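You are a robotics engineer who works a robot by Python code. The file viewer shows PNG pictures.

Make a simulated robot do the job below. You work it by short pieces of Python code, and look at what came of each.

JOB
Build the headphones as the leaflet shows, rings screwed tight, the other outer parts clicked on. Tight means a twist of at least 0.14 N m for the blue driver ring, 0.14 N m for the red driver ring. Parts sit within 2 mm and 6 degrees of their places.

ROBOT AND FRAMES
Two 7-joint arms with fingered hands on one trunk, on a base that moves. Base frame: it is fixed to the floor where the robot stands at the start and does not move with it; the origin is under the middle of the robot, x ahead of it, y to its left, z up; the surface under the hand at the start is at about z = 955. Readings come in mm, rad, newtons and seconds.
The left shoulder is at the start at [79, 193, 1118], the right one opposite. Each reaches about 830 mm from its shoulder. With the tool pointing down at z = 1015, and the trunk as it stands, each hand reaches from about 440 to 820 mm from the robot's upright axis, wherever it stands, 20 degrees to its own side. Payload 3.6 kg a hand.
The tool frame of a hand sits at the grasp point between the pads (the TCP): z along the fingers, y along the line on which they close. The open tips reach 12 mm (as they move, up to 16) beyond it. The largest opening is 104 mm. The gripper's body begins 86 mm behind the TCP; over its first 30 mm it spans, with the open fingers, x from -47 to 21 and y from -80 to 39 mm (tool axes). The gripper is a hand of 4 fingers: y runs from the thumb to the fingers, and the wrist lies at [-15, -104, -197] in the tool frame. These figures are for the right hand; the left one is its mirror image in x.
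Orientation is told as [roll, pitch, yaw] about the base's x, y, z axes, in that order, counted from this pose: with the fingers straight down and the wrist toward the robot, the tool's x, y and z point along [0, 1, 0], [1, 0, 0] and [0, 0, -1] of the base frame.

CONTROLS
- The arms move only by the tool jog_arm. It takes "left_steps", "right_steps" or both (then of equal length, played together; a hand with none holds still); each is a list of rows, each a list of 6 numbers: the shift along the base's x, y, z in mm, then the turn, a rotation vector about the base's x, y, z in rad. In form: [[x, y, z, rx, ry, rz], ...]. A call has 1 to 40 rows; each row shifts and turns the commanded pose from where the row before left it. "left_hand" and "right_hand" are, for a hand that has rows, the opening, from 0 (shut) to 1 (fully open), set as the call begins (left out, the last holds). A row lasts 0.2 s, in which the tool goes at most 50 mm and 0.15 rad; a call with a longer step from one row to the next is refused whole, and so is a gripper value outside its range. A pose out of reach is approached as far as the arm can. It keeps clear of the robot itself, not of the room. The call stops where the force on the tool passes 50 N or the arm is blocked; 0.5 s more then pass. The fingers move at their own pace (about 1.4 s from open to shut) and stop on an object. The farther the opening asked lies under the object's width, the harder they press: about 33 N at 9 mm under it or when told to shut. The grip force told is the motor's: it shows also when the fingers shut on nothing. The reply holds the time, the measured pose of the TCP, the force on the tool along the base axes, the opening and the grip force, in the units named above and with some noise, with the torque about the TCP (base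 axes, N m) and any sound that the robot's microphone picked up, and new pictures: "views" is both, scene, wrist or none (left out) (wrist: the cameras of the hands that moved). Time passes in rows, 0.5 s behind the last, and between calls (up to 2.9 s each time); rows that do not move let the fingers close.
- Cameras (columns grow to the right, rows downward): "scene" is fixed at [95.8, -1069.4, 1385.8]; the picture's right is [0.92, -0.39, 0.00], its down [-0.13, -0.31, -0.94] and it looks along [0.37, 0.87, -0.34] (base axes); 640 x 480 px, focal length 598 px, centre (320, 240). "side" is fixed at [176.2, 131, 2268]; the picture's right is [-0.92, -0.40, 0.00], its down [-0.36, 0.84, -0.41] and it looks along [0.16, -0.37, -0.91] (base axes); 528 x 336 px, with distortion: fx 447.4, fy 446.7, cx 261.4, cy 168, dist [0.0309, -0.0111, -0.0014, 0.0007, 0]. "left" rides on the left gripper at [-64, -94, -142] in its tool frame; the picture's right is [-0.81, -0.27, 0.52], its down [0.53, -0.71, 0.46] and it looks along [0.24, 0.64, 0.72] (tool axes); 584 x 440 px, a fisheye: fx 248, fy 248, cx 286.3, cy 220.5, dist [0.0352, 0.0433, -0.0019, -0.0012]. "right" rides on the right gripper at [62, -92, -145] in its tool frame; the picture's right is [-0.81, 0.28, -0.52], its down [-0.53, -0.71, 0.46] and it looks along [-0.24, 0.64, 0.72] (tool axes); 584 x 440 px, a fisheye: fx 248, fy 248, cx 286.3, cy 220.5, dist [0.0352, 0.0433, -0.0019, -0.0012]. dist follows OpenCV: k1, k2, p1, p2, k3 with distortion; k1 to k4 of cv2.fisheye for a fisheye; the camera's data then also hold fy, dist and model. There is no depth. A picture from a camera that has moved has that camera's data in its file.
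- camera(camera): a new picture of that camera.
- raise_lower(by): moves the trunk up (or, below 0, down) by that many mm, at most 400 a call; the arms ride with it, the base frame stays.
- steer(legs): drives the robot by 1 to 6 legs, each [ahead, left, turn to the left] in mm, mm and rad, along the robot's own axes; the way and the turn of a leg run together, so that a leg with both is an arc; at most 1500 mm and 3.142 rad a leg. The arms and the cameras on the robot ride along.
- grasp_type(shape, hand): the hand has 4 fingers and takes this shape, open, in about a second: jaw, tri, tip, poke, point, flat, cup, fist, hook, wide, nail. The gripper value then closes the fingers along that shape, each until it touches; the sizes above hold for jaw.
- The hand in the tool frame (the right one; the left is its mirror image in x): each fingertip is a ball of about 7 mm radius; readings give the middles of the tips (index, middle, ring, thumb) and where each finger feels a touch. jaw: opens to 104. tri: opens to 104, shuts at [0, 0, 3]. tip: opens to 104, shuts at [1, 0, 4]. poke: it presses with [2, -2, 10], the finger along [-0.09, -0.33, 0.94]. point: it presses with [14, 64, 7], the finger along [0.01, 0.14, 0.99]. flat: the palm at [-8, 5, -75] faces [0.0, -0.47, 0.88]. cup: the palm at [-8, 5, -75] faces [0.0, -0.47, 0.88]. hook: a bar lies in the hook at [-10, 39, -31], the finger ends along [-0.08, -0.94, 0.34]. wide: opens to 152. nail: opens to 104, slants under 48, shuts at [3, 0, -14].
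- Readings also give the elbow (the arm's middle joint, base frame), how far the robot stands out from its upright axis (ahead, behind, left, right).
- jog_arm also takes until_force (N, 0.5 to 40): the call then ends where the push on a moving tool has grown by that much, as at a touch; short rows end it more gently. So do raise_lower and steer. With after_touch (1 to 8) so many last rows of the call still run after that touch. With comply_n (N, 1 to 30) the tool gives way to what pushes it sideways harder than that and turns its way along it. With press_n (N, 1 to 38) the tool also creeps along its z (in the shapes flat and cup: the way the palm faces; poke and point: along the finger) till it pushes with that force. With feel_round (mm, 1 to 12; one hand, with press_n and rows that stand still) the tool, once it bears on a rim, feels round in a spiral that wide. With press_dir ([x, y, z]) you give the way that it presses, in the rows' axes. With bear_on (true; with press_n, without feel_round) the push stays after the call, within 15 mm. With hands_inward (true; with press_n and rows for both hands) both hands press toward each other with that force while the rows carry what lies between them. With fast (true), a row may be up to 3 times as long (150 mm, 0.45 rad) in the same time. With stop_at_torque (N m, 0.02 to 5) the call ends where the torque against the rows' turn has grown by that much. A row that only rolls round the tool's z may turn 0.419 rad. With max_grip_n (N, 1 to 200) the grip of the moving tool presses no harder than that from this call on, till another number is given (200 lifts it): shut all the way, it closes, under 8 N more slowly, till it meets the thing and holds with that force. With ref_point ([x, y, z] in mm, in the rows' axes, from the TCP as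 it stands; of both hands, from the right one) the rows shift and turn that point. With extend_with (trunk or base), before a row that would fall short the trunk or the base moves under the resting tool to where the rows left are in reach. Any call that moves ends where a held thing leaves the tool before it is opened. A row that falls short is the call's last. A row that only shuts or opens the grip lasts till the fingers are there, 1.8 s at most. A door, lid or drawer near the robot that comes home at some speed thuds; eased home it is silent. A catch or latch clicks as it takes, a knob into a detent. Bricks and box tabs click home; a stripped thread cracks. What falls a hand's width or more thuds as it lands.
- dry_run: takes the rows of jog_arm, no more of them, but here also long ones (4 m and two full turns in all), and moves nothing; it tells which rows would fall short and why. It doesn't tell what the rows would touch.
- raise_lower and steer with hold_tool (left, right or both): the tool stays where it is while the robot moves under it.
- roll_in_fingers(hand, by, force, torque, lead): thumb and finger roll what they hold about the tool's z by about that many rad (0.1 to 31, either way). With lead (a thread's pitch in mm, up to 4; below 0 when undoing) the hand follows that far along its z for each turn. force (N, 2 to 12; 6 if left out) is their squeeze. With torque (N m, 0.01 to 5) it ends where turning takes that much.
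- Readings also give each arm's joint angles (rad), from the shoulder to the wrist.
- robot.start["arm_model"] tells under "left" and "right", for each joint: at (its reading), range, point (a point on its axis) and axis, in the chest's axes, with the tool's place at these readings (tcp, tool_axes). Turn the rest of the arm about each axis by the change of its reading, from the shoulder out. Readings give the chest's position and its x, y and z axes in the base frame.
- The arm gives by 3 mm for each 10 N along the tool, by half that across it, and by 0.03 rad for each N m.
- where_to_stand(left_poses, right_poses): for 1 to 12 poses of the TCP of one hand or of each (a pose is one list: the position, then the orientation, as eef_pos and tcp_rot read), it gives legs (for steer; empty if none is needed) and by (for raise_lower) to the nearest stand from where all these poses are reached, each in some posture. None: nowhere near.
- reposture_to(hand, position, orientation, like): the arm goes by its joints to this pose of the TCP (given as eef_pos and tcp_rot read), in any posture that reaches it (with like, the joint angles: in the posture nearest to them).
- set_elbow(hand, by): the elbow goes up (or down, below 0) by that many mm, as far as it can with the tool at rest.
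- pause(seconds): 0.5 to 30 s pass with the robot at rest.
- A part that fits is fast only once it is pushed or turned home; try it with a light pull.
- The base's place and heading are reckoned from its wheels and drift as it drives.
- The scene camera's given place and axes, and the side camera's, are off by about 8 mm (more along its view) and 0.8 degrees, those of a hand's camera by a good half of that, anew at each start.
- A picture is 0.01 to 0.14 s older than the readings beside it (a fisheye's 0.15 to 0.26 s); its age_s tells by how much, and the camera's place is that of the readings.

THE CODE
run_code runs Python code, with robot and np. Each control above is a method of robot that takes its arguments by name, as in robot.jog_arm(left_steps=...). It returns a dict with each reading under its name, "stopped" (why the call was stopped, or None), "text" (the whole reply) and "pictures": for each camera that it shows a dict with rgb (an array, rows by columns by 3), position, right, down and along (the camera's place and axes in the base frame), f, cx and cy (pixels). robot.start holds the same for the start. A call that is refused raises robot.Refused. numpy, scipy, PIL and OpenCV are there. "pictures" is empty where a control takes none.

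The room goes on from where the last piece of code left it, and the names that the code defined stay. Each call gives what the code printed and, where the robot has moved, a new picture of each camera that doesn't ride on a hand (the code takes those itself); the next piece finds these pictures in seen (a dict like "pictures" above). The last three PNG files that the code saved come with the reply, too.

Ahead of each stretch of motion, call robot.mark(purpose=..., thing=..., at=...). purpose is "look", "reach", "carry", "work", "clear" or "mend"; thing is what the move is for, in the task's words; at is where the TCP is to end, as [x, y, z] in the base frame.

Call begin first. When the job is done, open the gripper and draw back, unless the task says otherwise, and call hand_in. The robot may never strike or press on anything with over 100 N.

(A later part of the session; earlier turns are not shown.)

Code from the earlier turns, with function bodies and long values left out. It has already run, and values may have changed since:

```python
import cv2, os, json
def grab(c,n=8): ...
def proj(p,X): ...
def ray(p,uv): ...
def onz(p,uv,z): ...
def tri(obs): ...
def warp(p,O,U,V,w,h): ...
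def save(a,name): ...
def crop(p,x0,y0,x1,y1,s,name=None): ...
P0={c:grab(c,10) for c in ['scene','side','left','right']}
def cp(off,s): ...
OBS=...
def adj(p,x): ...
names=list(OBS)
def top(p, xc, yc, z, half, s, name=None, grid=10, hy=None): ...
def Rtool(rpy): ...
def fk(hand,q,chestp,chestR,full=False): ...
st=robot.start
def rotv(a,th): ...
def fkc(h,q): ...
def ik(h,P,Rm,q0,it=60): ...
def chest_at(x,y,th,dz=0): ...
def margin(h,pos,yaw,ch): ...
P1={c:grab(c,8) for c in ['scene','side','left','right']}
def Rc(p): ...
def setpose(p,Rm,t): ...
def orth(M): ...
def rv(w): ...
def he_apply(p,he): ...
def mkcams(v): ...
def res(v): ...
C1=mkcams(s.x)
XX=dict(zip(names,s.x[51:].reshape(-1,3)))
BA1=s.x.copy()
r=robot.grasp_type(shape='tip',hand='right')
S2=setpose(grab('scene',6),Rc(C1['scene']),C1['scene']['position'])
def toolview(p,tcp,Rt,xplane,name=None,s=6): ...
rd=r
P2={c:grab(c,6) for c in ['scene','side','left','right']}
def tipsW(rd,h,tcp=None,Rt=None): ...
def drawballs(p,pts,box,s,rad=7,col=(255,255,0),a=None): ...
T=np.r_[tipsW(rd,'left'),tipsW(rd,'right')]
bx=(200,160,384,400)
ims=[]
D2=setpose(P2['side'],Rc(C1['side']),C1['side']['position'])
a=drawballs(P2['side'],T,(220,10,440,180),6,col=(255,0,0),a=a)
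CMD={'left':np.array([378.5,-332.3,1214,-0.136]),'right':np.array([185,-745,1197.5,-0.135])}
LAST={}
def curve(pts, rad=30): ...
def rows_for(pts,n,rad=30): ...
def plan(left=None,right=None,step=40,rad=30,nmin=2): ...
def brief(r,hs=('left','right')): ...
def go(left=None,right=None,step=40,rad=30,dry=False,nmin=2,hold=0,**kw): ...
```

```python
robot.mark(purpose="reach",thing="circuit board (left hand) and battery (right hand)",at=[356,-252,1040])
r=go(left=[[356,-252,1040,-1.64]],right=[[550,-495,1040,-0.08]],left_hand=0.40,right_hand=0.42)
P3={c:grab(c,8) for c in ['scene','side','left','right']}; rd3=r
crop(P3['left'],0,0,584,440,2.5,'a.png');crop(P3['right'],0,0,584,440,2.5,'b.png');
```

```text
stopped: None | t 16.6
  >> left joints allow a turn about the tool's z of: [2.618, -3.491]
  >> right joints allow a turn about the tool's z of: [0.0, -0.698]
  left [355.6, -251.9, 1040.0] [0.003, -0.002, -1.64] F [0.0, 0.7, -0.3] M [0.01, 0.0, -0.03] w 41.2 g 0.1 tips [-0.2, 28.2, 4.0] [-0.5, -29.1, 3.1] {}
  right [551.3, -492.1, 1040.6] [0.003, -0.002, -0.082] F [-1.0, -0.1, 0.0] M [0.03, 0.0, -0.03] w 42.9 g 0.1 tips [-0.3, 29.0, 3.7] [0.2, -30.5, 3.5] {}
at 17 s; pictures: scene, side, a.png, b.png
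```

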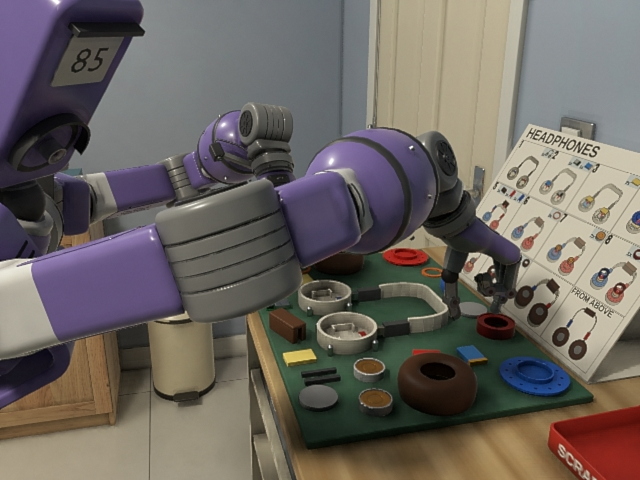

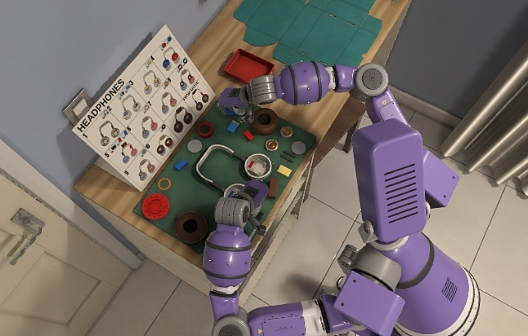

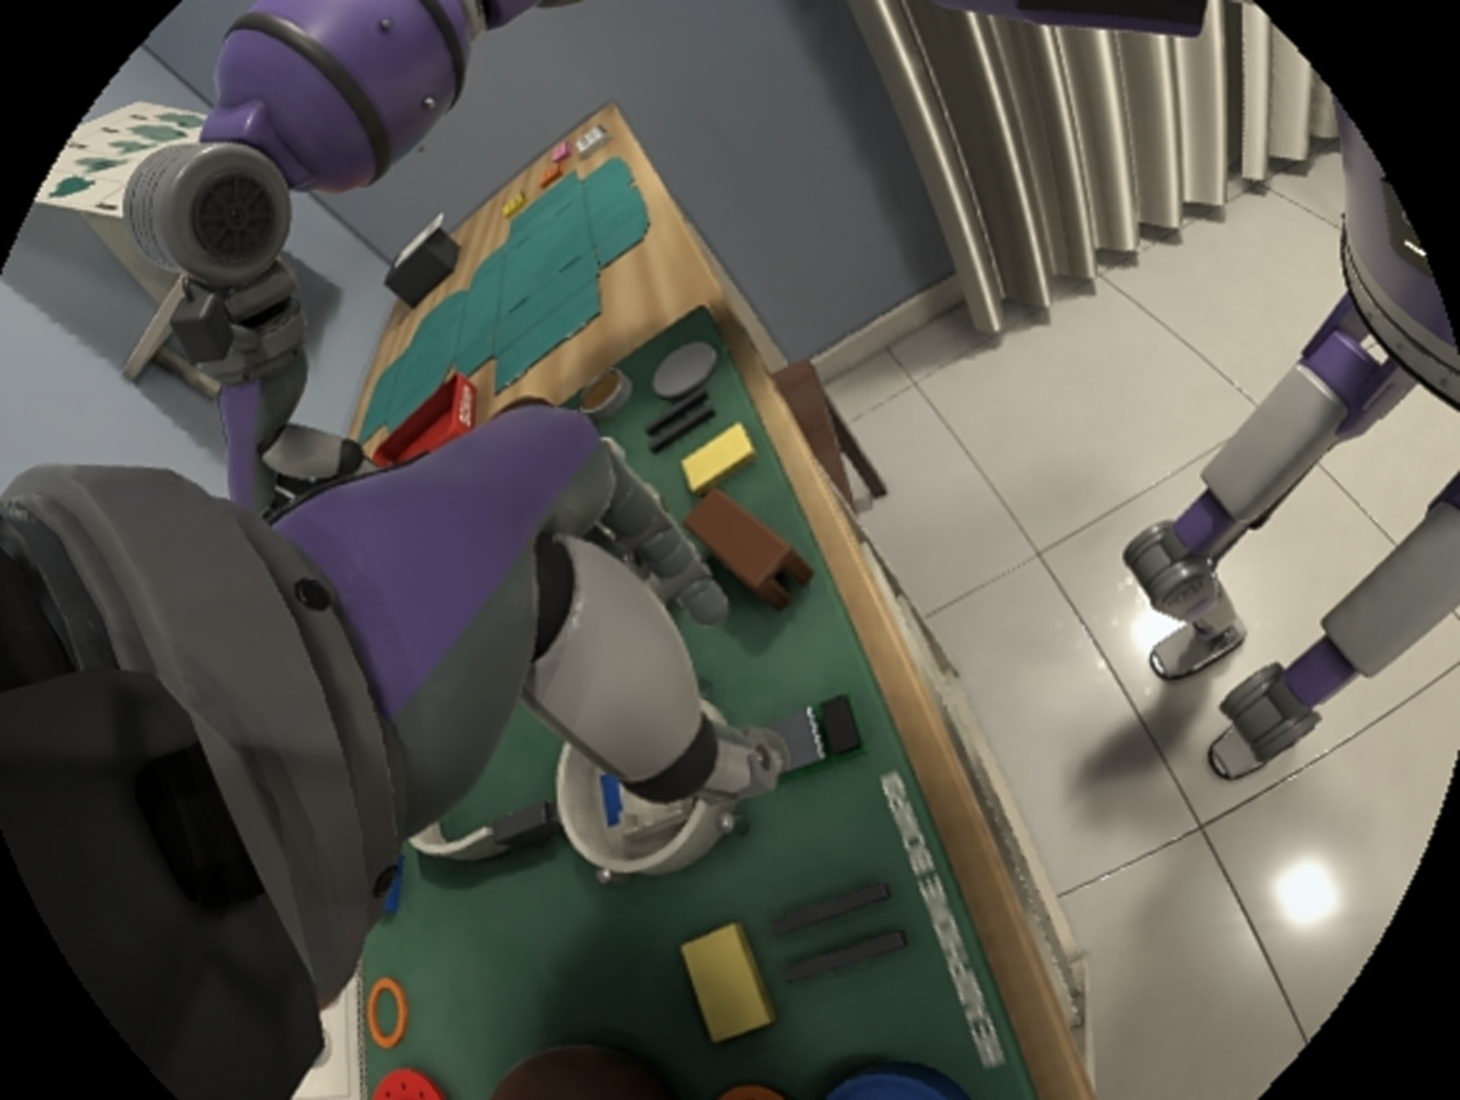

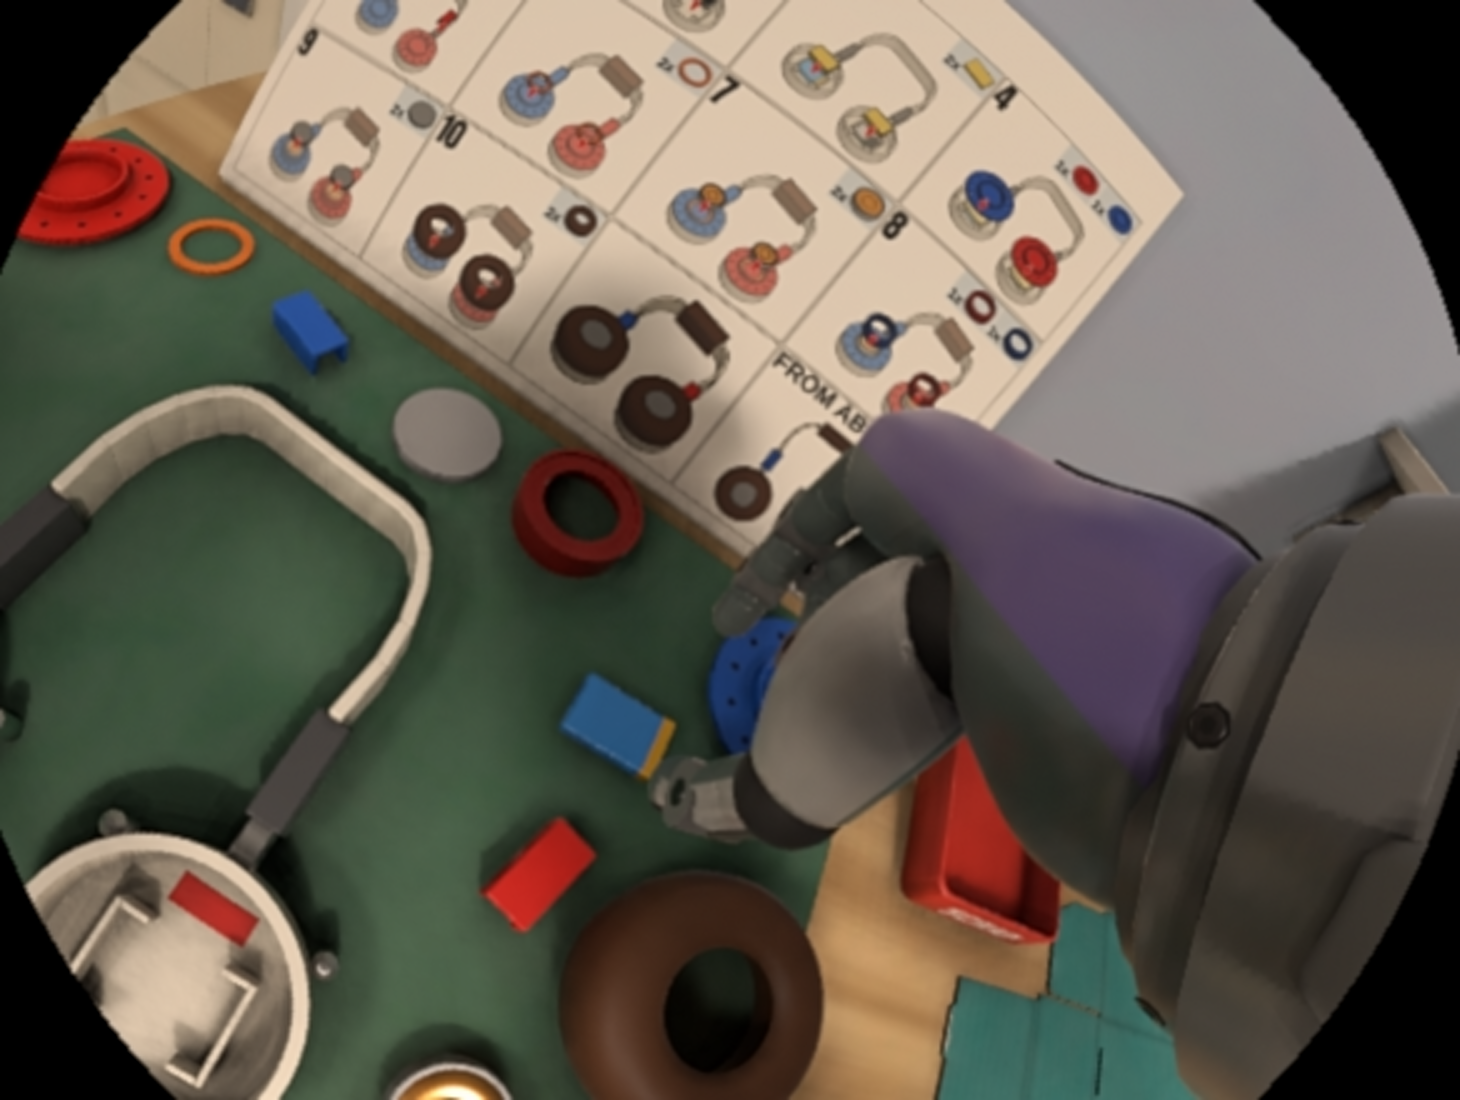

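```python
lib = r'''
import numpy as np, cv2
from scipy.ndimage import map_coordinates, gaussian_filter
PR={}; SG={}; PR0={}; OBJ={}; VIEWS={}
def par(n,v,s=50.):
    PR[n]=np.array(v,float).ravel(); PR0[n]=PR[n].copy(); SG[n]=np.ones_like(PR[n])*s
def viewcam(v,P=None):
    P=P or PR; p=v['pic']
    if v['cam'] in ('scene','side'):
        c=adj(p,P['fix_'+v['cam']])
    else:
        c=he_apply(p,P['he_'+v['cam']]); n=P['n_'+v['id']]
        piv=p['position']+p['along']*175; Rn=rv(n[3:])
        c=setpose(c,Rn@Rc(c),piv+Rn@(c['position']-piv)+n[:3])
    if v['stand']==0:
        b=P['base']; Rb=rv([0,0,b[2]]); c=setpose(c,Rb@Rc(c),Rb@c['position']+[b[0],b[1],0])
    return c
def vdeps(v):
    d=['fix_'+v['cam']] if v['cam'] in ('scene','side') else ['he_'+v['cam'],'n_'+v['id']]
    return d+(['base'] if v['stand']==0 else [])
def addview(id,cam,pic,stand=1,objs=None,rd=None):
    v=dict(id=id,cam=cam,pic=pic,stand=0 if cam in('scene','side') else stand,objs=list(objs if objs is not None else ACTIVE),E=[],pts={},rd=rd,mask=None)
    if cam in('left','right'): par('n_'+id,np.zeros(6),np.array([.9,.9,.7,.002,.002,.002]))
    v['img']=gaussian_filter(pic['rgb'].astype(np.float32),(0.5,0.5,0))
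    VIEWS[id]=v; return v
def circ(x,y,z,r,n=64):
    t=(np.arange(n)+.5)*2*np.pi/n; N=np.stack([np.cos(t),np.sin(t),0*t],1)
    return np.array([x,y,z])+r*N,N
def rect(x,y,th,a,b,z,n=10,sides=(0,1,2,3),m=1.5):
    # half sizes a (along th), b
    u=np.array([np.cos(th),np.sin(th),0]); w=np.array([-np.sin(th),np.cos(th),0]); c=np.array([x,y,z]); Pn=[];Nn=[]
    for k,(e,l,f,h) in enumerate([(u,a,w,b),(w,b,u,a),(-u,a,w,b),(-w,b,u,a)]):
        if k in sides:
            s=np.linspace(-1,1,n)*max(h-m,0.3); Pn.append(c+e*l+s[:,None]*f); Nn.append(np.tile(e,(n,1)))
    return np.concatenate(Pn),np.concatenate(Nn)
def loc(pose,u,w):
    c,s=np.cos(pose[2]),np.sin(pose[2]); return pose[0]+c*u-s*w,pose[1]+s*u+c*w
def addobj(name,deps,fn,solid=None): OBJ[name]=dict(deps=deps,fn=fn,solid=solid)
# fn(P) -> list of (pts,normals,mode); mode: all, far, near, with optional height of the side face
def occluded(X,cpos,v,skip):
    occ=np.zeros(len(X),bool); d=cpos-X
    for n in v['objs']:
        so=OBJ[n]['solid']
        if so is None or n==skip: continue
        for (kind,x,y,th,a,b,z0,z1) in so(PR):
            for z in np.linspace(z0,z1,7):
                t=(z-X[:,2])/d[:,2]; q=X+d*t[:,None]; dx=q[:,0]-x; dy=q[:,1]-y; ok=t>-0.002
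                if kind=='c': r=np.hypot(dx,dy); occ|=ok&(r<a+1.5)&(r>b-1.5)
                else: occ|=ok&(np.abs(dx*np.cos(th)+dy*np.sin(th))<a+1.5)&(np.abs(-dx*np.sin(th)+dy*np.cos(th))<b+1.5)
    return occ
def measure(v,rng=2.0,gmin=7,only=None):
    c=viewcam(v); img=v['img']; H,W=img.shape[:2]
    v['E']=[] if only is None else [e for e in v['E'] if e['obj'] not in only]
    for n in (only or v['objs']):
        cur=OBJ[n]['fn'](PR); X=np.concatenate([k[0] for k in cur]); N=np.concatenate([k[1] for k in cur])
        facing=((c['position']-X)*N).sum(1); dist=np.linalg.norm(c['position']-X,axis=1)
        uv=proj(c,X); T=np.cross([0,0,1],N); tt=proj(c,X+T*.3)-uv; tt/=np.linalg.norm(tt,axis=1,keepdims=True)+1e-9
        nn=np.stack([-tt[:,1],tt[:,0]],1); nn*=np.sign(((proj(c,X+N*.3)-uv)*nn).sum(1))[:,None]
        ok=np.zeros(len(X),bool); i=0
        for k in cur:
            sl=slice(i,i+len(k[0])); i+=len(k[0]); md=k[2]
            if md=='all': ok[sl]=True
            elif md=='far': ok[sl]=facing[sl]<0
            elif md=='near': ok[sl]=facing[sl]>0
            elif md=='top':
                wpx=np.abs(((proj(c,X[sl]-[0,0,k[3]])-uv[sl])*nn[sl]).sum(1)); ok[sl]=(facing[sl]<0)|(wpx>3.5)
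            elif md=='bot':
                wpx=np.abs(((proj(c,X[sl]+[0,0,k[3]])-uv[sl])*nn[sl]).sum(1)); ok[sl]=(facing[sl]>0)&(wpx>3.5)
        ok&=(uv[:,0]>4)&(uv[:,0]<W-5)&(uv[:,1]>4)&(uv[:,1]<H-5)&(((X-c['position'])@c['along'])>0.2*dist)
        if v['cam'] in('left','right'): ok&=np.hypot(uv[:,0]-c['cx'],uv[:,1]-c['cy'])<296
        if v['mask'] is not None and not OBJ[n].get('held'):
            ok&=v['mask'][np.clip(uv[:,1].round().astype(int),0,H-1),np.clip(uv[:,0].round().astype(int),0,W-1)]==0
        ok&=~occluded(X,c['position'],v,n)
        idx=np.where(ok)[0]
        if len(idx)==0: continue
        s=np.arange(-rng-.5,rng+.51,.25); Q=uv[idx,None]+s[None,:,None]*nn[idx,None]
        pr=np.stack([np.mean([map_coordinates(img[...,ch],[Q[...,1]+o*tt[idx,None,1],Q[...,0]+o*tt[idx,None,0]],order=1) for o in(-.7,0,.7)],0) for ch in range(3)],-1)
        g=np.linalg.norm(pr[:,4:]-pr[:,:-4],axis=-1); g=gaussian_filter(g,(0,1.5),mode='nearest'); ss=s[2:-2]
        j=np.argmax(g*np.exp(-ss**2/(2*(1.5*rng)**2)),1)
        for _ in range(3):
            j=np.clip(j,1,len(ss)-2); a=np.arange(len(j)); j=j+(g[a,j+1]>g[a,j])*1-((g[a,j-1]>g[a,j])&(g[a,j+1]<=g[a,j]))*1
        good=(j>0)&(j<len(ss)-1); j=np.clip(j,1,len(ss)-2)
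        g0,g1,g2=g[a,j-1],g[a,j],g[a,j+1]; good&=(g1>gmin)&(g1>=g0)&(g1>=g2)
        off=ss[j]+.25*np.clip(.5*(g0-g2)/np.minimum(g0-2*g1+g2,-1e-6),-.5,.5)
        sp=np.linalg.norm(np.diff(uv,axis=0,append=uv[-1:]*2-uv[-2:-1]),axis=1)[idx]
        w=np.minimum(g1/25,1)**.5*np.sqrt(np.clip(sp/4,0.1,1))
        if good.any(): v['E'].append(dict(obj=n,idx=idx[good],m=(uv[idx]+off[:,None]*nn[idx])[good],n=nn[idx][good],w=w[good]))
def objX(n,P): return np.concatenate([k[0] for k in OBJ[n]['fn'](P)])
EXTRA=[]
def solve(free,views,it=3,sig=.35,c0=.4,verbose=False):
    free=list(dict.fromkeys(free)); off={}; k=0
    for n in free: off[n]=k; k+=len(PR[n])
    for _ in range(it):
        Hh=np.zeros((k,k)); gg=np.zeros(k); allr=[]
        def pert(d,j):
            P=dict(PR); x=PR[d].copy(); x[j]+=1e-4; P[d]=x; return P
        def acc(r,cols,J,w):
            if not cols: return
            J=np.array(J).T*w[:,None]; np.add.at(gg,cols,J.T@(r*w)); Hh[np.ix_(cols,cols)]+=J.T@J
        oc={}
        for v in views:
            c=viewcam(v); cs=[(off[d]+j,viewcam(v,pert(d,j))) for d in vdeps(v) if d in off for j in range(len(PR[d]))]
            for e in v['E']:
                n=e['obj']
                if n not in oc: oc[n]=(objX(n,PR),[(off[d]+j,objX(n,pert(d,j))) for d in OBJ[n]['deps'] if d in off for j in range(len(PR[d]))])
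                X=oc[n][0][e['idx']]; f=lambda c_,X_:((proj(c_,X_)-e['m'])*e['n']).sum(1)
                r=f(c,X); e['r']=r; allr.append(r); cols=[a for a,_ in cs]+[a for a,_ in oc[n][1]]
                J=[(f(c_,X)-r)/1e-4 for _,c_ in cs]+[(f(c,X_[e['idx']])-r)/1e-4 for _,X_ in oc[n][1]]
                acc(r,cols,J,e['w']/sig/np.sqrt(1+(r/c0)**2)/np.sqrt(1+(r/(3*c0))**2)*v.get('w',1))
            for n,(uv,s_) in v['pts'].items():
                r=proj(c,PR[n])-uv; cols=[a for a,_ in cs]; J=[(proj(c_,PR[n])-uv-r)/1e-4 for _,c_ in cs]
                if n in off:
                    for j in range(3): cols.append(off[n]+j); J.append((proj(c,pert(n,j)[n])-uv-r)/1e-4)
                acc(r,cols,J,np.ones(2)/s_)
        for deps,fn in EXTRA:
            if not any(d in off for d in deps): continue
            r=fn(PR); cols=[];J=[]
            for d in dict.fromkeys(deps):
                if d in off:
                    for j in range(len(PR[d])): cols.append(off[d]+j); J.append((fn(pert(d,j))-r)/1e-4)
            acc(r,cols,J,np.ones(len(r)))
        for n in free:
            i=off[n]+np.arange(len(PR[n])); Hh[i,i]+=1/SG[n]**2; gg[i]+=(PR[n]-PR0[n])/SG[n]**2
        Cv=np.linalg.inv(Hh); dx=-Cv@gg
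        for n in free: PR[n]=PR[n]+dx[off[n]:off[n]+len(PR[n])]
    sd=np.sqrt(np.diag(Cv))
    if verbose and allr: a=np.concatenate(allr); print('n',len(a),'median |r|',np.median(np.abs(a)).round(3))
    return {n:sd[off[n]:off[n]+len(PR[n])] for n in free}
def show(v,box=None,s=3,name=None,gain=1.3,objs=None,dots=True):
    c=viewcam(v); H,W=v['img'].shape[:2]; box=box or (0,0,W,H)
    a=np.ascontiguousarray(np.clip(crop(v['pic'],*box,s)*gain,0,255).astype(np.uint8))
    tf=lambda uv:((uv-box[:2]+.5)*s-.5).round().astype(int)
    for n in (objs if objs is not None else v['objs']):
        for q in tf(proj(c,objX(n,PR))):
            if abs(q).max()<1e4: cv2.circle(a,tuple(q.tolist()),1,(255,255,0),-1)
    if dots:
        for e in v['E']:
            for q,r in zip(tf(e['m']),e.get('r',np.zeros(len(e['m'])))): cv2.circle(a,tuple(q.tolist()),1,(0,255,255) if abs(r)<.6 else (255,0,255),-1)
    if name: save(a,name)
    return a
'''
open('lib.py','w').write(lib); exec(lib)
par('he_left',np.zeros(6),np.array([4,4,7,.007,.007,.007])); par('he_right',np.zeros(6),np.array([4,4,7,.007,.007,.007]))
par('fix_scene',np.zeros(6),np.array([7,9,7,.012,.012,.012])); par('fix_side',np.zeros(6),np.array([7,7,10,.012,.012,.012])); par('base',[0,0,0],np.array([4,4,.006]))
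PR['he_left']=BA1[:6].copy(); PR['he_right']=BA1[6:12].copy(); PR['base']=BA1[12:15].copy(); PR['fix_scene']=BA1[15:21].copy(); PR['fix_side']=BA1[21:27].copy()
ACTIVE=[]
vm={'scene':addview('s0','scene',P0['scene']),'side':addview('d0','side',P0['side']),'left':addview('l0','left',P0['left'],0),'right':addview('r0','right',P0['right'],0),'left1':addview('l1','left',P1['left']),'right1':addview('r1','right',P1['right']),'left3':addview('l3','left',P3['left'],rd=rd3),'right3':addview('r3','right',P3['right'],rd=rd3)}
f25=cp((0,0),2.5)
for n,x in dict(discN=(685,366),foamR=(719,452),M2=(706,305),foamL=(719,985),gasF=(388,1013)).items(): OBS[n]['left3']=f25(*x)
for n,x in dict(gasF=(211,245),discF=(447,431),ringR=(580,505),bat=(619,724),redmark=(213,907),M3=(123,128),leaf_bl=(221,174)).items(): OBS[n]['right3']=f25(*x)
for n in names:
    par('p_'+n,XX[n],100)
    for c,uv in OBS[n].items(): vm[c]['pts']['p_'+n]=(uv,0.6 if c[-1]=='3' else 0.3)
sd_=solve(list(PR),list(VIEWS.values()),5)
np.set_printoptions(precision=3)
for n in ['he_left','he_right','base','fix_scene','fix_side','p_M1','p_cupB','p_bat','p_shield']: print(n,PR[n],sd_[n])
for k in ['l3','r3']:
    v=VIEWS[k]; print(k,PR['n_'+k],[(n,(proj(viewcam(v),PR[n])-uv).round(1)) for n,(uv,s_) in v['pts'].items()])
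```

```text
he_left [-3.906 -1.236 -4.823  0.001  0.004  0.001] [1.813 1.732 2.464 0.002 0.003 0.003]
he_right [-1.825 -0.634  6.938  0.    -0.001 -0.007] [1.92  1.863 2.552 0.003 0.003 0.003]
base [ 0.933  2.6   -0.001] [1.239 1.336 0.002]
fix_scene [-7.725 -4.269 -7.615 -0.006 -0.011  0.008] [2.92  2.974 3.374 0.002 0.002 0.003]
fix_side [0.82  2.449 6.447 0.005 0.003 0.001] [4.587 4.377 4.67  0.003 0.003 0.003]
p_M1 [355.436 -56.307 953.742] [1.146 1.116 3.548]
p_cupB [ 432.195 -267.701  978.316] [1.066 1.074 3.336]
p_bat [ 554.508 -493.491  963.024] [1.356 1.347 3.319]
p_shield [ 366.786 -248.924  963.584] [1.041 1.081 3.35 ]
l3 [ 0.039 -0.095 -1.01   0.    -0.     0.001] [('p_M2', array([-0.1, -0.7])), ('p_gasF', array([-0.5, -0.3])), ('p_discN', array([0.1, 0.7])), ('p_foamL', array([ 0.9, -0.7])), ('p_foamR', array([-0.4,  1.5]))]
r3 [-1.05  -0.687 -0.422 -0.002  0.001  0.001] [('p_M3', array([-0.3,  0.3])), ('p_gasF', array([-0.1,  0.3])), ('p_discF', array([-0. ,  0.1])), ('p_bat', array([0.3, 0.7])), ('p_ringR', array([ 0.2, -0.7])), ('p_leaf_bl', array([-0. ,  0.5])), ('p_redmark', array([-0.1, -0.2]))]
at 17 s; pictures: none, as the robot has not moved
```

```python
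def tv(k,x,y,z,half=45,s=6,gain=1.3,grid=10):
    c=dict(viewcam(VIEWS[k])); c['rgb']=c['rgb']*gain; return top(c,x,y,z,half,s,None,grid)
zm=PR['p_M1'][2]; print(zm,{n:PR['p_'+n].round(1).tolist() for n in names})
save(np.vstack([np.hstack([tv('r3',416,-388,zm+16,45,5.5),tv('l1',416,-388,zm+16,45,5.5),tv('r0',416,-388,zm+16,45,5.5)]),np.hstack([tv('l3',358,-250,zm+9,45,5.5,2),tv('r0',358,-250,zm+9,45,5.5,2),tv('r3',554,-493,zm+9,45,5.5)])]),'a.png')
save(np.vstack([np.hstack([tv('r3',490,-445,zm+13,67.5,3.66),tv('r3',590,-350,zm+22,90,2.75),tv('r3',640,-410,zm+13,67.5,3.66)]),np.hstack([tv('l3',350,-345,zm+27,45,5.5,2),tv('l0',432,-268,zm+16,45,5.5),tv('r3',648,-290,zm+13,45,5.5)])[:,:1483][:, :]][0:1]),'b.png')
save(np.hstack([tv('l3',350,-345,zm+27,45,5.5,2),tv('l0',432,-268,zm+16,45,5.5),tv('r3',648,-290,zm+13,45,5.5)]),'c.png')
```

```text
953.7419997035063 {'M1': [355.4, -56.3, 953.7], 'M2': [284.7, -572.9, 953.4], 'M3': [711.4, -103.7, 955.7], 'M4': [642.4, -620.3, 954.7], 'gasN': [445.9, -116.7, 958.1], 'gasF': [666.1, -220.3, 958.7], 'discF': [638.5, -377.0, 962.2], 'discN': [323.7, -506.9, 961.1], 'drv1': [406.5, -478.1, 967.2], 'drv2': [381.7, -543.3, 966.8], 'cupB': [432.2, -267.7, 978.3], 'cupR': [415.6, -388.2, 978.5], 'foamL': [432.7, -175.9, 963.8], 'foamR': [334.9, -412.7, 962.6], 'bat': [554.5, -493.5, 963.0], 'ringB': [393.9, -100.3, 971.9], 'ringR': [631.3, -442.8, 974.1], 'bafR': [653.2, -143.2, 970.0], 'bafB': [597.1, -566.5, 969.5], 'leaf_bl': [723.8, -170.4, 949.3], 'leaf_br': [667.0, -587.9, 949.8], 'leaf_tl': [870.3, -190.9, 1213.7], 'shield': [366.8, -248.9, 963.6], 'bluemark': [458.3, -271.4, 962.3], 'redmark': [442.3, -391.4, 961.3]}
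Traceback (most recent call last):
  File "code20", line 6, in <module>
    save(np.vstack([np.hstack([tv('r3',490,-445,zm+13,67.5,3.66),tv('r3',590,-350,zm+22,90,2.75),tv('r3',640,-410,zm+13,67.5,3.66)]),np.hstack([tv('l3',350,-345,zm+27,45,5.5,2),tv('l0',432,-268,zm+16,45,5.5),tv('r3',648,-290,zm+13,45,5.5)])[:,:1483][:, :]][0:1]),'b.png')
                    ~~~~~~~~~^^^^^^^^^^^^^^^^^^^^^^^^^^^^^^^^^^^^^^^^^^^^^^^^^^^^^^^^^^^^^^^^^^^^^^^^^^^^^^^^^^^^^^^^^^^^^^^^^^^^^^^
ValueError: all the input array dimensions except for the concatenation axis must match exactly, but along dimension 0, the array at index 0 has size 494 and the array at index 1 has size 495
at 17 s; pictures: a.png
```

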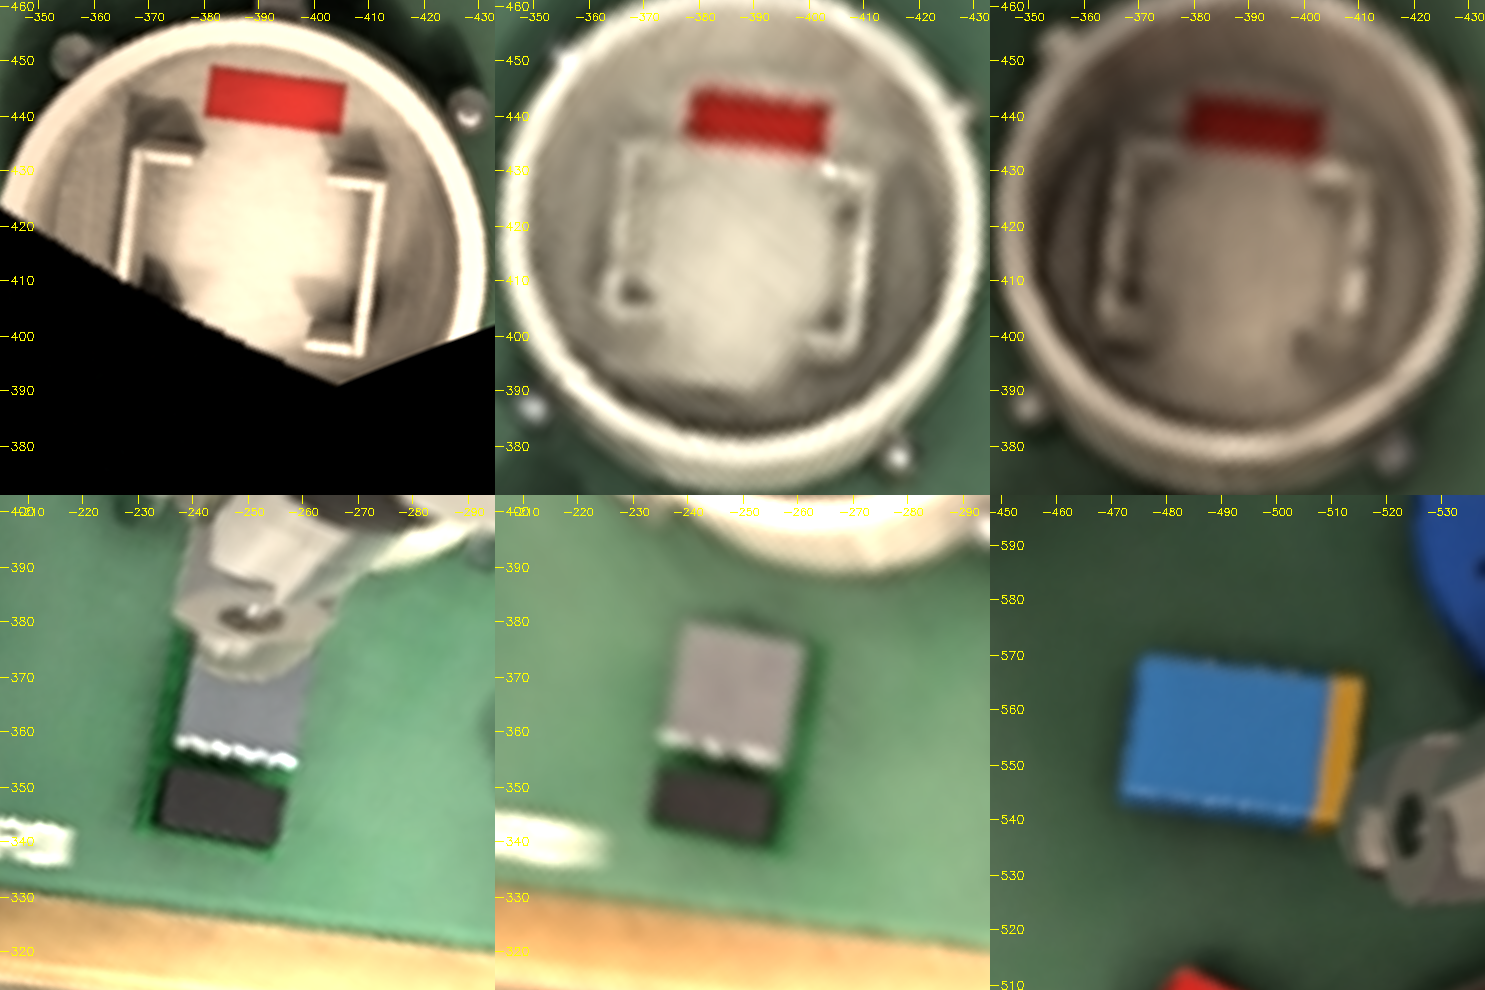

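```python
def mont(rows,name):
    rows=[np.hstack([cv2.resize(a,(490,490)) for a in r]) for r in rows]; save(np.vstack(rows),name)
mont([[tv('r3',495,-440,zm+20,70,3.5),tv('r3',570,-350,zm+22,90,2.72),tv('r3',640,-410,zm+13,70,3.5)],[tv('l3',350,-345,zm+27,45,5.44,2),tv('l0',500,-280,zm+20,70,3.5),tv('r3',648,-300,zm+13,45,5.44)]],'b.png')
```

```text
at 17 s; pictures: b.png
```

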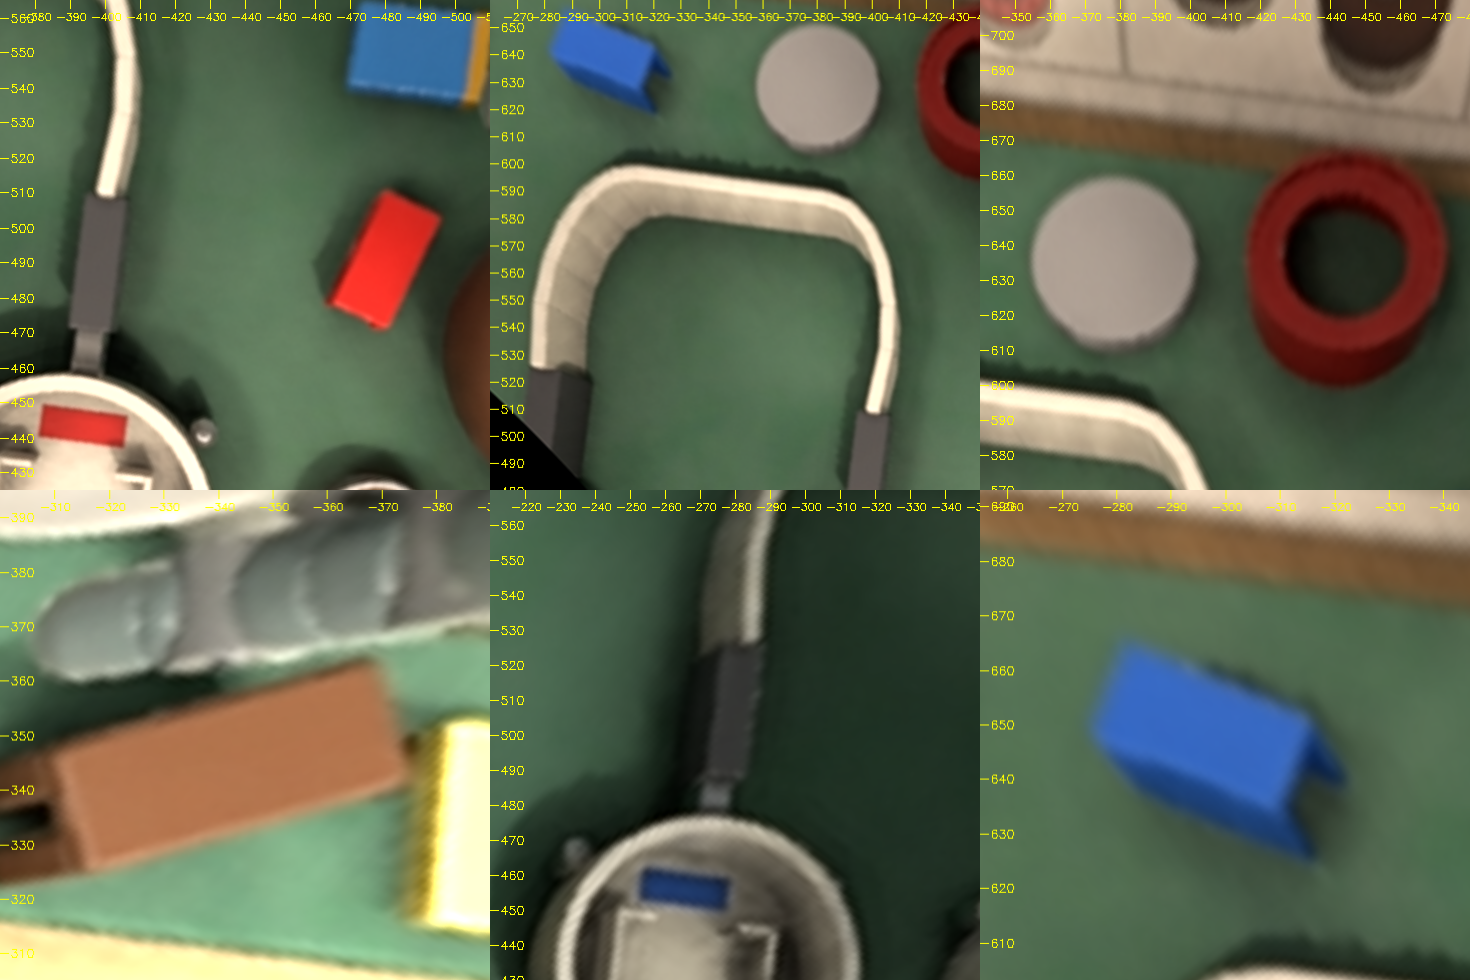

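```python
lib2=r'''
def capsule(mask,c,A,B,r):
    for t in np.linspace(0,1,max(3,int(np.linalg.norm(B-A)/(r*.4)))):
        X=A+(B-A)*t; d=X-c['position']; L=np.linalg.norm(d)
        if L<r*1.1 or d@c['along']<0.05*L: continue
        d/=L; e1=np.cross(d,[0.3,0.2,1]); e1/=np.linalg.norm(e1); e2=np.cross(d,e1); a=np.linspace(0,2*np.pi,14)
        uv=proj(c,X+r*(np.cos(a)[:,None]*e1+np.sin(a)[:,None]*e2))
        if np.abs(uv).max()<3000: cv2.fillPoly(mask,[uv.round().astype(np.int32)],1)
POLY=np.array([(0,460),(120,450),(260,500),(400,440),(540,390),(605,415),(625,470),(610,540),(680,610),(715,720),(680,810),(620,795),(520,710),(485,785),(415,855),(405,905),(335,1015),(315,1100),(0,1100)])/2.5
def mkmask(v,rd):
    c=viewcam(v); m=np.zeros(v['img'].shape[:2],np.uint8)
    for h in ('left','right'):
        tcp=np.array(rd[h+'_eef_pos']); Rt=Rtool(rd[h+'_tcp_rot']); sx=1 if h=='right' else -1
        W=lambda x,y,z:tcp+Rt@np.array([x*sx,y,z]); tips=tipsW(rd,h); ft=np.array(rd[h+'_fingertips'])
        capsule(m,c,tips[0]+Rt[:,2]*1,W(5,30,-65),10); capsule(m,c,tips[3]+Rt[:,2]*1,W(0,ft[3,1]*.7-14,-35),11.5); capsule(m,c,W(0,ft[3,1]*.7-14,-35),W(0,-40,-70),13)
        for i in (1,2):
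            if ft[i,2]>-25: capsule(m,c,tips[i],W(ft[i,0]*sx,30,-65),10)
        if v['cam']==h:
            q=POLY.copy()
            if h=='right': q[:,0]=2*286.3-q[:,0]+5; q[:,1]+=8; q[[0,-1],0]=590
            cv2.fillPoly(m,[q.round().astype(np.int32)],1)
            capsule(m,c,W(-10,22,-22),W(-10,-5,-22),11)
        else:
            capsule(m,c,W(-20,20,-30),W(-20,-8,-30),22); capsule(m,c,W(-10,10,-80),W(-15,-104,-197),48); capsule(m,c,W(62,-92,-145),W(40,-95,-160),28)
            el=np.array(rd[h+'_elbow']); capsule(m,c,W(-15,-104,-197),el,80)
            sh=np.array(rd['chest position'])+np.array(rd['chest axes']).T@[20,-193*sx,0]; capsule(m,c,el,sh,65)
    v['mask']=m
def Zb(P,n): return P['zm'][0]+P['z_'+n][0]
def add_round(n,kind,x,y,z=0,zs=1e-3):
    par('o_'+n,[x,y]); par('z_'+n,[z],zs); S='S_'+kind
    def fn(P):
        x,y=P['o_'+n]; z=Zb(P,n); s=P[S]
        if kind in('disc','drv'): return [circ(x,y,z+s[1],s[0])+('top',s[1]),circ(x,y,z,s[0])+('bot',s[1]) if kind=='drv' else circ(x,y,z,s[0])+('near',)]
        if kind=='gas': return [circ(x,y,z+s[2]*.5,s[0])+('all',),circ(x,y,z+s[2]*.5,s[1])+('all',)]
        if kind=='ring': return [circ(x,y,z+s[2],s[0])+('top',s[2]),circ(x,y,z,s[0])+('near',),circ(x,y,z+s[3],s[1])+('all',)]
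        if kind=='baf': return [circ(x,y,z+s[1],s[0],96)+('far',),circ(x,y,z+s[2],s[0],96)+('near',),circ(x,y,z+s[4],s[3])+('far',),circ(x,y,z+s[4],s[5])+('near',)]
    def solid(P):
        x,y=P['o_'+n]; z=Zb(P,n); s=P[S]
        if kind in('disc','drv'): return [('c',x,y,0,s[0],0,z,z+s[1])]
        if kind in('gas','ring'): return [('c',x,y,0,s[0],s[1],z,z+s[2])]
        if kind=='baf': return [('c',x,y,0,s[0],0,z,z+s[1]),('c',x,y,0,s[3],s[5],z+s[1],z+s[4])]
    addobj(n,['o_'+n,'z_'+n,S,'zm'],fn,solid)
def add_box(n,kind,x,y,th,z=0,zs=1e-3):
    par('o_'+n,[x,y,th],np.array([50,50,.5])); par('z_'+n,[z],zs); S='S_'+kind
    def fn(P):
        o=P['o_'+n]; z=Zb(P,n); s=P[S]
        if kind=='board':
            return [rect(*loc(o,s[0],0),o[2],s[1],s[2],z+s[3],sides=(0,1,3))+('top',5),rect(*loc(o,s[4],0),o[2],s[5],s[2],z+s[6],sides=(1,2,3))+('far',),rect(*loc(o,s[4],0),o[2],s[5],s[2],z+s[7],sides=(1,2,3))+('near',)]
        if kind in('clip','pad'): return [rect(*o,s[0],s[1],z+s[2],n=12)+('top',s[2]),rect(*o,s[0],s[1],z,sides=(1,3),n=12)+('near',)]
        if kind=='rail': return [rect(*loc(o,0,k*s[3]),o[2],s[0],s[1],z+s[2])+('far',) for k in(-1,1)]+[rect(*loc(o,0,k*s[3]),o[2],s[0],s[1],z)+('near',) for k in(-1,1)]
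        return [rect(*o,s[0],s[1],z+s[2],n=12)+('top',s[2]),rect(*o,s[0],s[1],z,n=12)+('near',)]
    def solid(P):
        o=P['o_'+n]; z=Zb(P,n); s=P[S]
        if kind=='board': return [('b',*o,20,13,z,z+8)]
        if kind=='rail': return [('b',*o,s[0],s[3]+s[1],z,z+s[2])]
        return [('b',*o,s[0],s[1],z,z+s[2])]
    addobj(n,['o_'+n,'z_'+n,S,'zm'],fn,solid)
def add_ear(n,x,y,z=0):
    par('o_'+n,[x,y]); par('z_'+n,[z],1e-3)
    addobj(n,['o_'+n],lambda P:[circ(*P['o_'+n],Zb(P,n)+20,48,8)+('none',)],lambda P:[('c',*P['o_'+n],0,49,20,Zb(P,n),Zb(P,n)+36)])
'''
open('lib2.py','w').write(lib2); exec(lib2)
par('zm',[954.2],20)
par('mat',[498.5,-338.3,-0.134,180,260.5],np.array([20,20,.1,20,20]))
addobj('mat',['mat','zm'],lambda P:[rect(*P['mat'],P['zm'][0],n=100,m=5)+('top',5)])
par('frame',[423.9,-327.95,-0.137],np.array([50,50,.2])); par('S_cup',[60.8,42.5,38.5,24.2],3); par('S_mark',[26.5,4.5,12,7.5],3); par('S_crad',[15.3,22,1.1,16],3); par('S_sl',[75.1,18.5,6,21],3); par('S_band',[166.5,3,22],3)
for n,k in (('B',1),('R',-1)):
    def f(P,k=k):
        s=P['S_cup']; x,y=loc(P['frame'],0,k*s[0]); z=P['zm'][0]
        return [circ(x,y,z+s[3],s[1],110)+('top',24),circ(x,y,z+s[3],s[2],110)+('all',)]
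    addobj('cup'+n,['frame','S_cup','zm'],f,lambda P,k=k:[('c',*loc(P['frame'],0,k*P['S_cup'][0]),0,P['S_cup'][1],P['S_cup'][2],P['zm'][0],P['zm'][0]+P['S_cup'][3])])
    addobj('mark'+n,['frame','S_cup','S_mark','zm'],lambda P,k=k:[rect(*loc(P['frame'],P['S_mark'][0],k*P['S_cup'][0]),P['frame'][2],*P['S_mark'][1:3],P['zm'][0]+P['S_mark'][3])+('all',)])
    addobj('sl'+n,['frame','S_cup','S_sl','zm'],lambda P,k=k:[rect(*loc(P['frame'],P['S_sl'][0],k*P['S_cup'][0]),P['frame'][2],*P['S_sl'][1:3],P['zm'][0]+P['S_sl'][3],n=12)+('top',20)],lambda P,k=k:[('b',*loc(P['frame'],P['S_sl'][0],k*P['S_cup'][0]),P['frame'][2],*P['S_sl'][1:3],P['zm'][0],P['zm'][0]+P['S_sl'][3])])
addobj('band',['frame','S_band','zm'],lambda P:[rect(*loc(P['frame'],P['S_band'][0],0),P['frame'][2],P['S_band'][1],32,P['zm'][0]+P['S_band'][2],n=24,sides=(0,2))+('top',20)],lambda P:[('b',*loc(P['frame'],P['S_band'][0],0),P['frame'][2],3,50,P['zm'][0],P['zm'][0]+22)])
for k,v in dict(disc=[23.5,7],drv=[20,13],gas=[20.5,15,4],ring=[28,17.5,18.8,17.5],baf=[42.5,9,6,23.5,15.5,21],bat=[20,13,8],foam=[20,13,9],board=[8.5,11,11,9,-13.5,6,8.5,3],clip=[17.5,8.5,13],pad=[31.5,11,27],rail=[22,2.5,5,8.5]).items(): par('S_'+k,v,3)
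for n,k in dict(discF='disc',discN='disc',drv1='drv',drv2='drv',gasN='gas',gasF='gas',ringB='ring',ringR='ring',bafR='baf',bafB='baf').items(): add_round(n,k,*PR['p_'+n][:2])
add_box('bat','bat',555,-493.5,np.pi/2-.115); add_box('board','board',359.2,-247.4,-.19); add_box('foamL','foam',432.7,-175.9,np.pi/2+.02); add_box('foamR','foam',334.9,-412.7,-.03)
add_box('clipR','clip',491.5,-480.5,-.44); add_box('clipB','clip',650.5,-297.5,1.2); add_box('hpad','pad',344.5,-342.5,1.87)
add_box('railL','rail',386,-174,-.137); add_box('railR','rail',344,-461,-.137); add_ear('earL',524,-128); add_ear('earR',464,-544)
ACTIVE=list(OBJ)
rd1=dict(rd); 
for k,rd_ in dict(s0=st,d0=st,l0=st,r0=st,l1=rd,r1=rd,l3=rd3,r3=rd3).items(): VIEWS[k]['objs']=list(ACTIVE); mkmask(VIEWS[k],rd_)
for k in ['s3','d3']: 
    c={'s':'scene','d':'side'}[k[0]]; v=addview(k,c,P3[c]); mkmask(v,rd3)
show(VIEWS['r3'],(0,40,340,440),3.5,'a.png',dots=False); show(VIEWS['l3'],(130,110,420,440),3.5,'b.png',dots=False); show(VIEWS['s0'],(230,225,610,450),3.8,'c.png',dots=False);
```

```text
at 17 s; pictures: a.png, b.png, c.png
```

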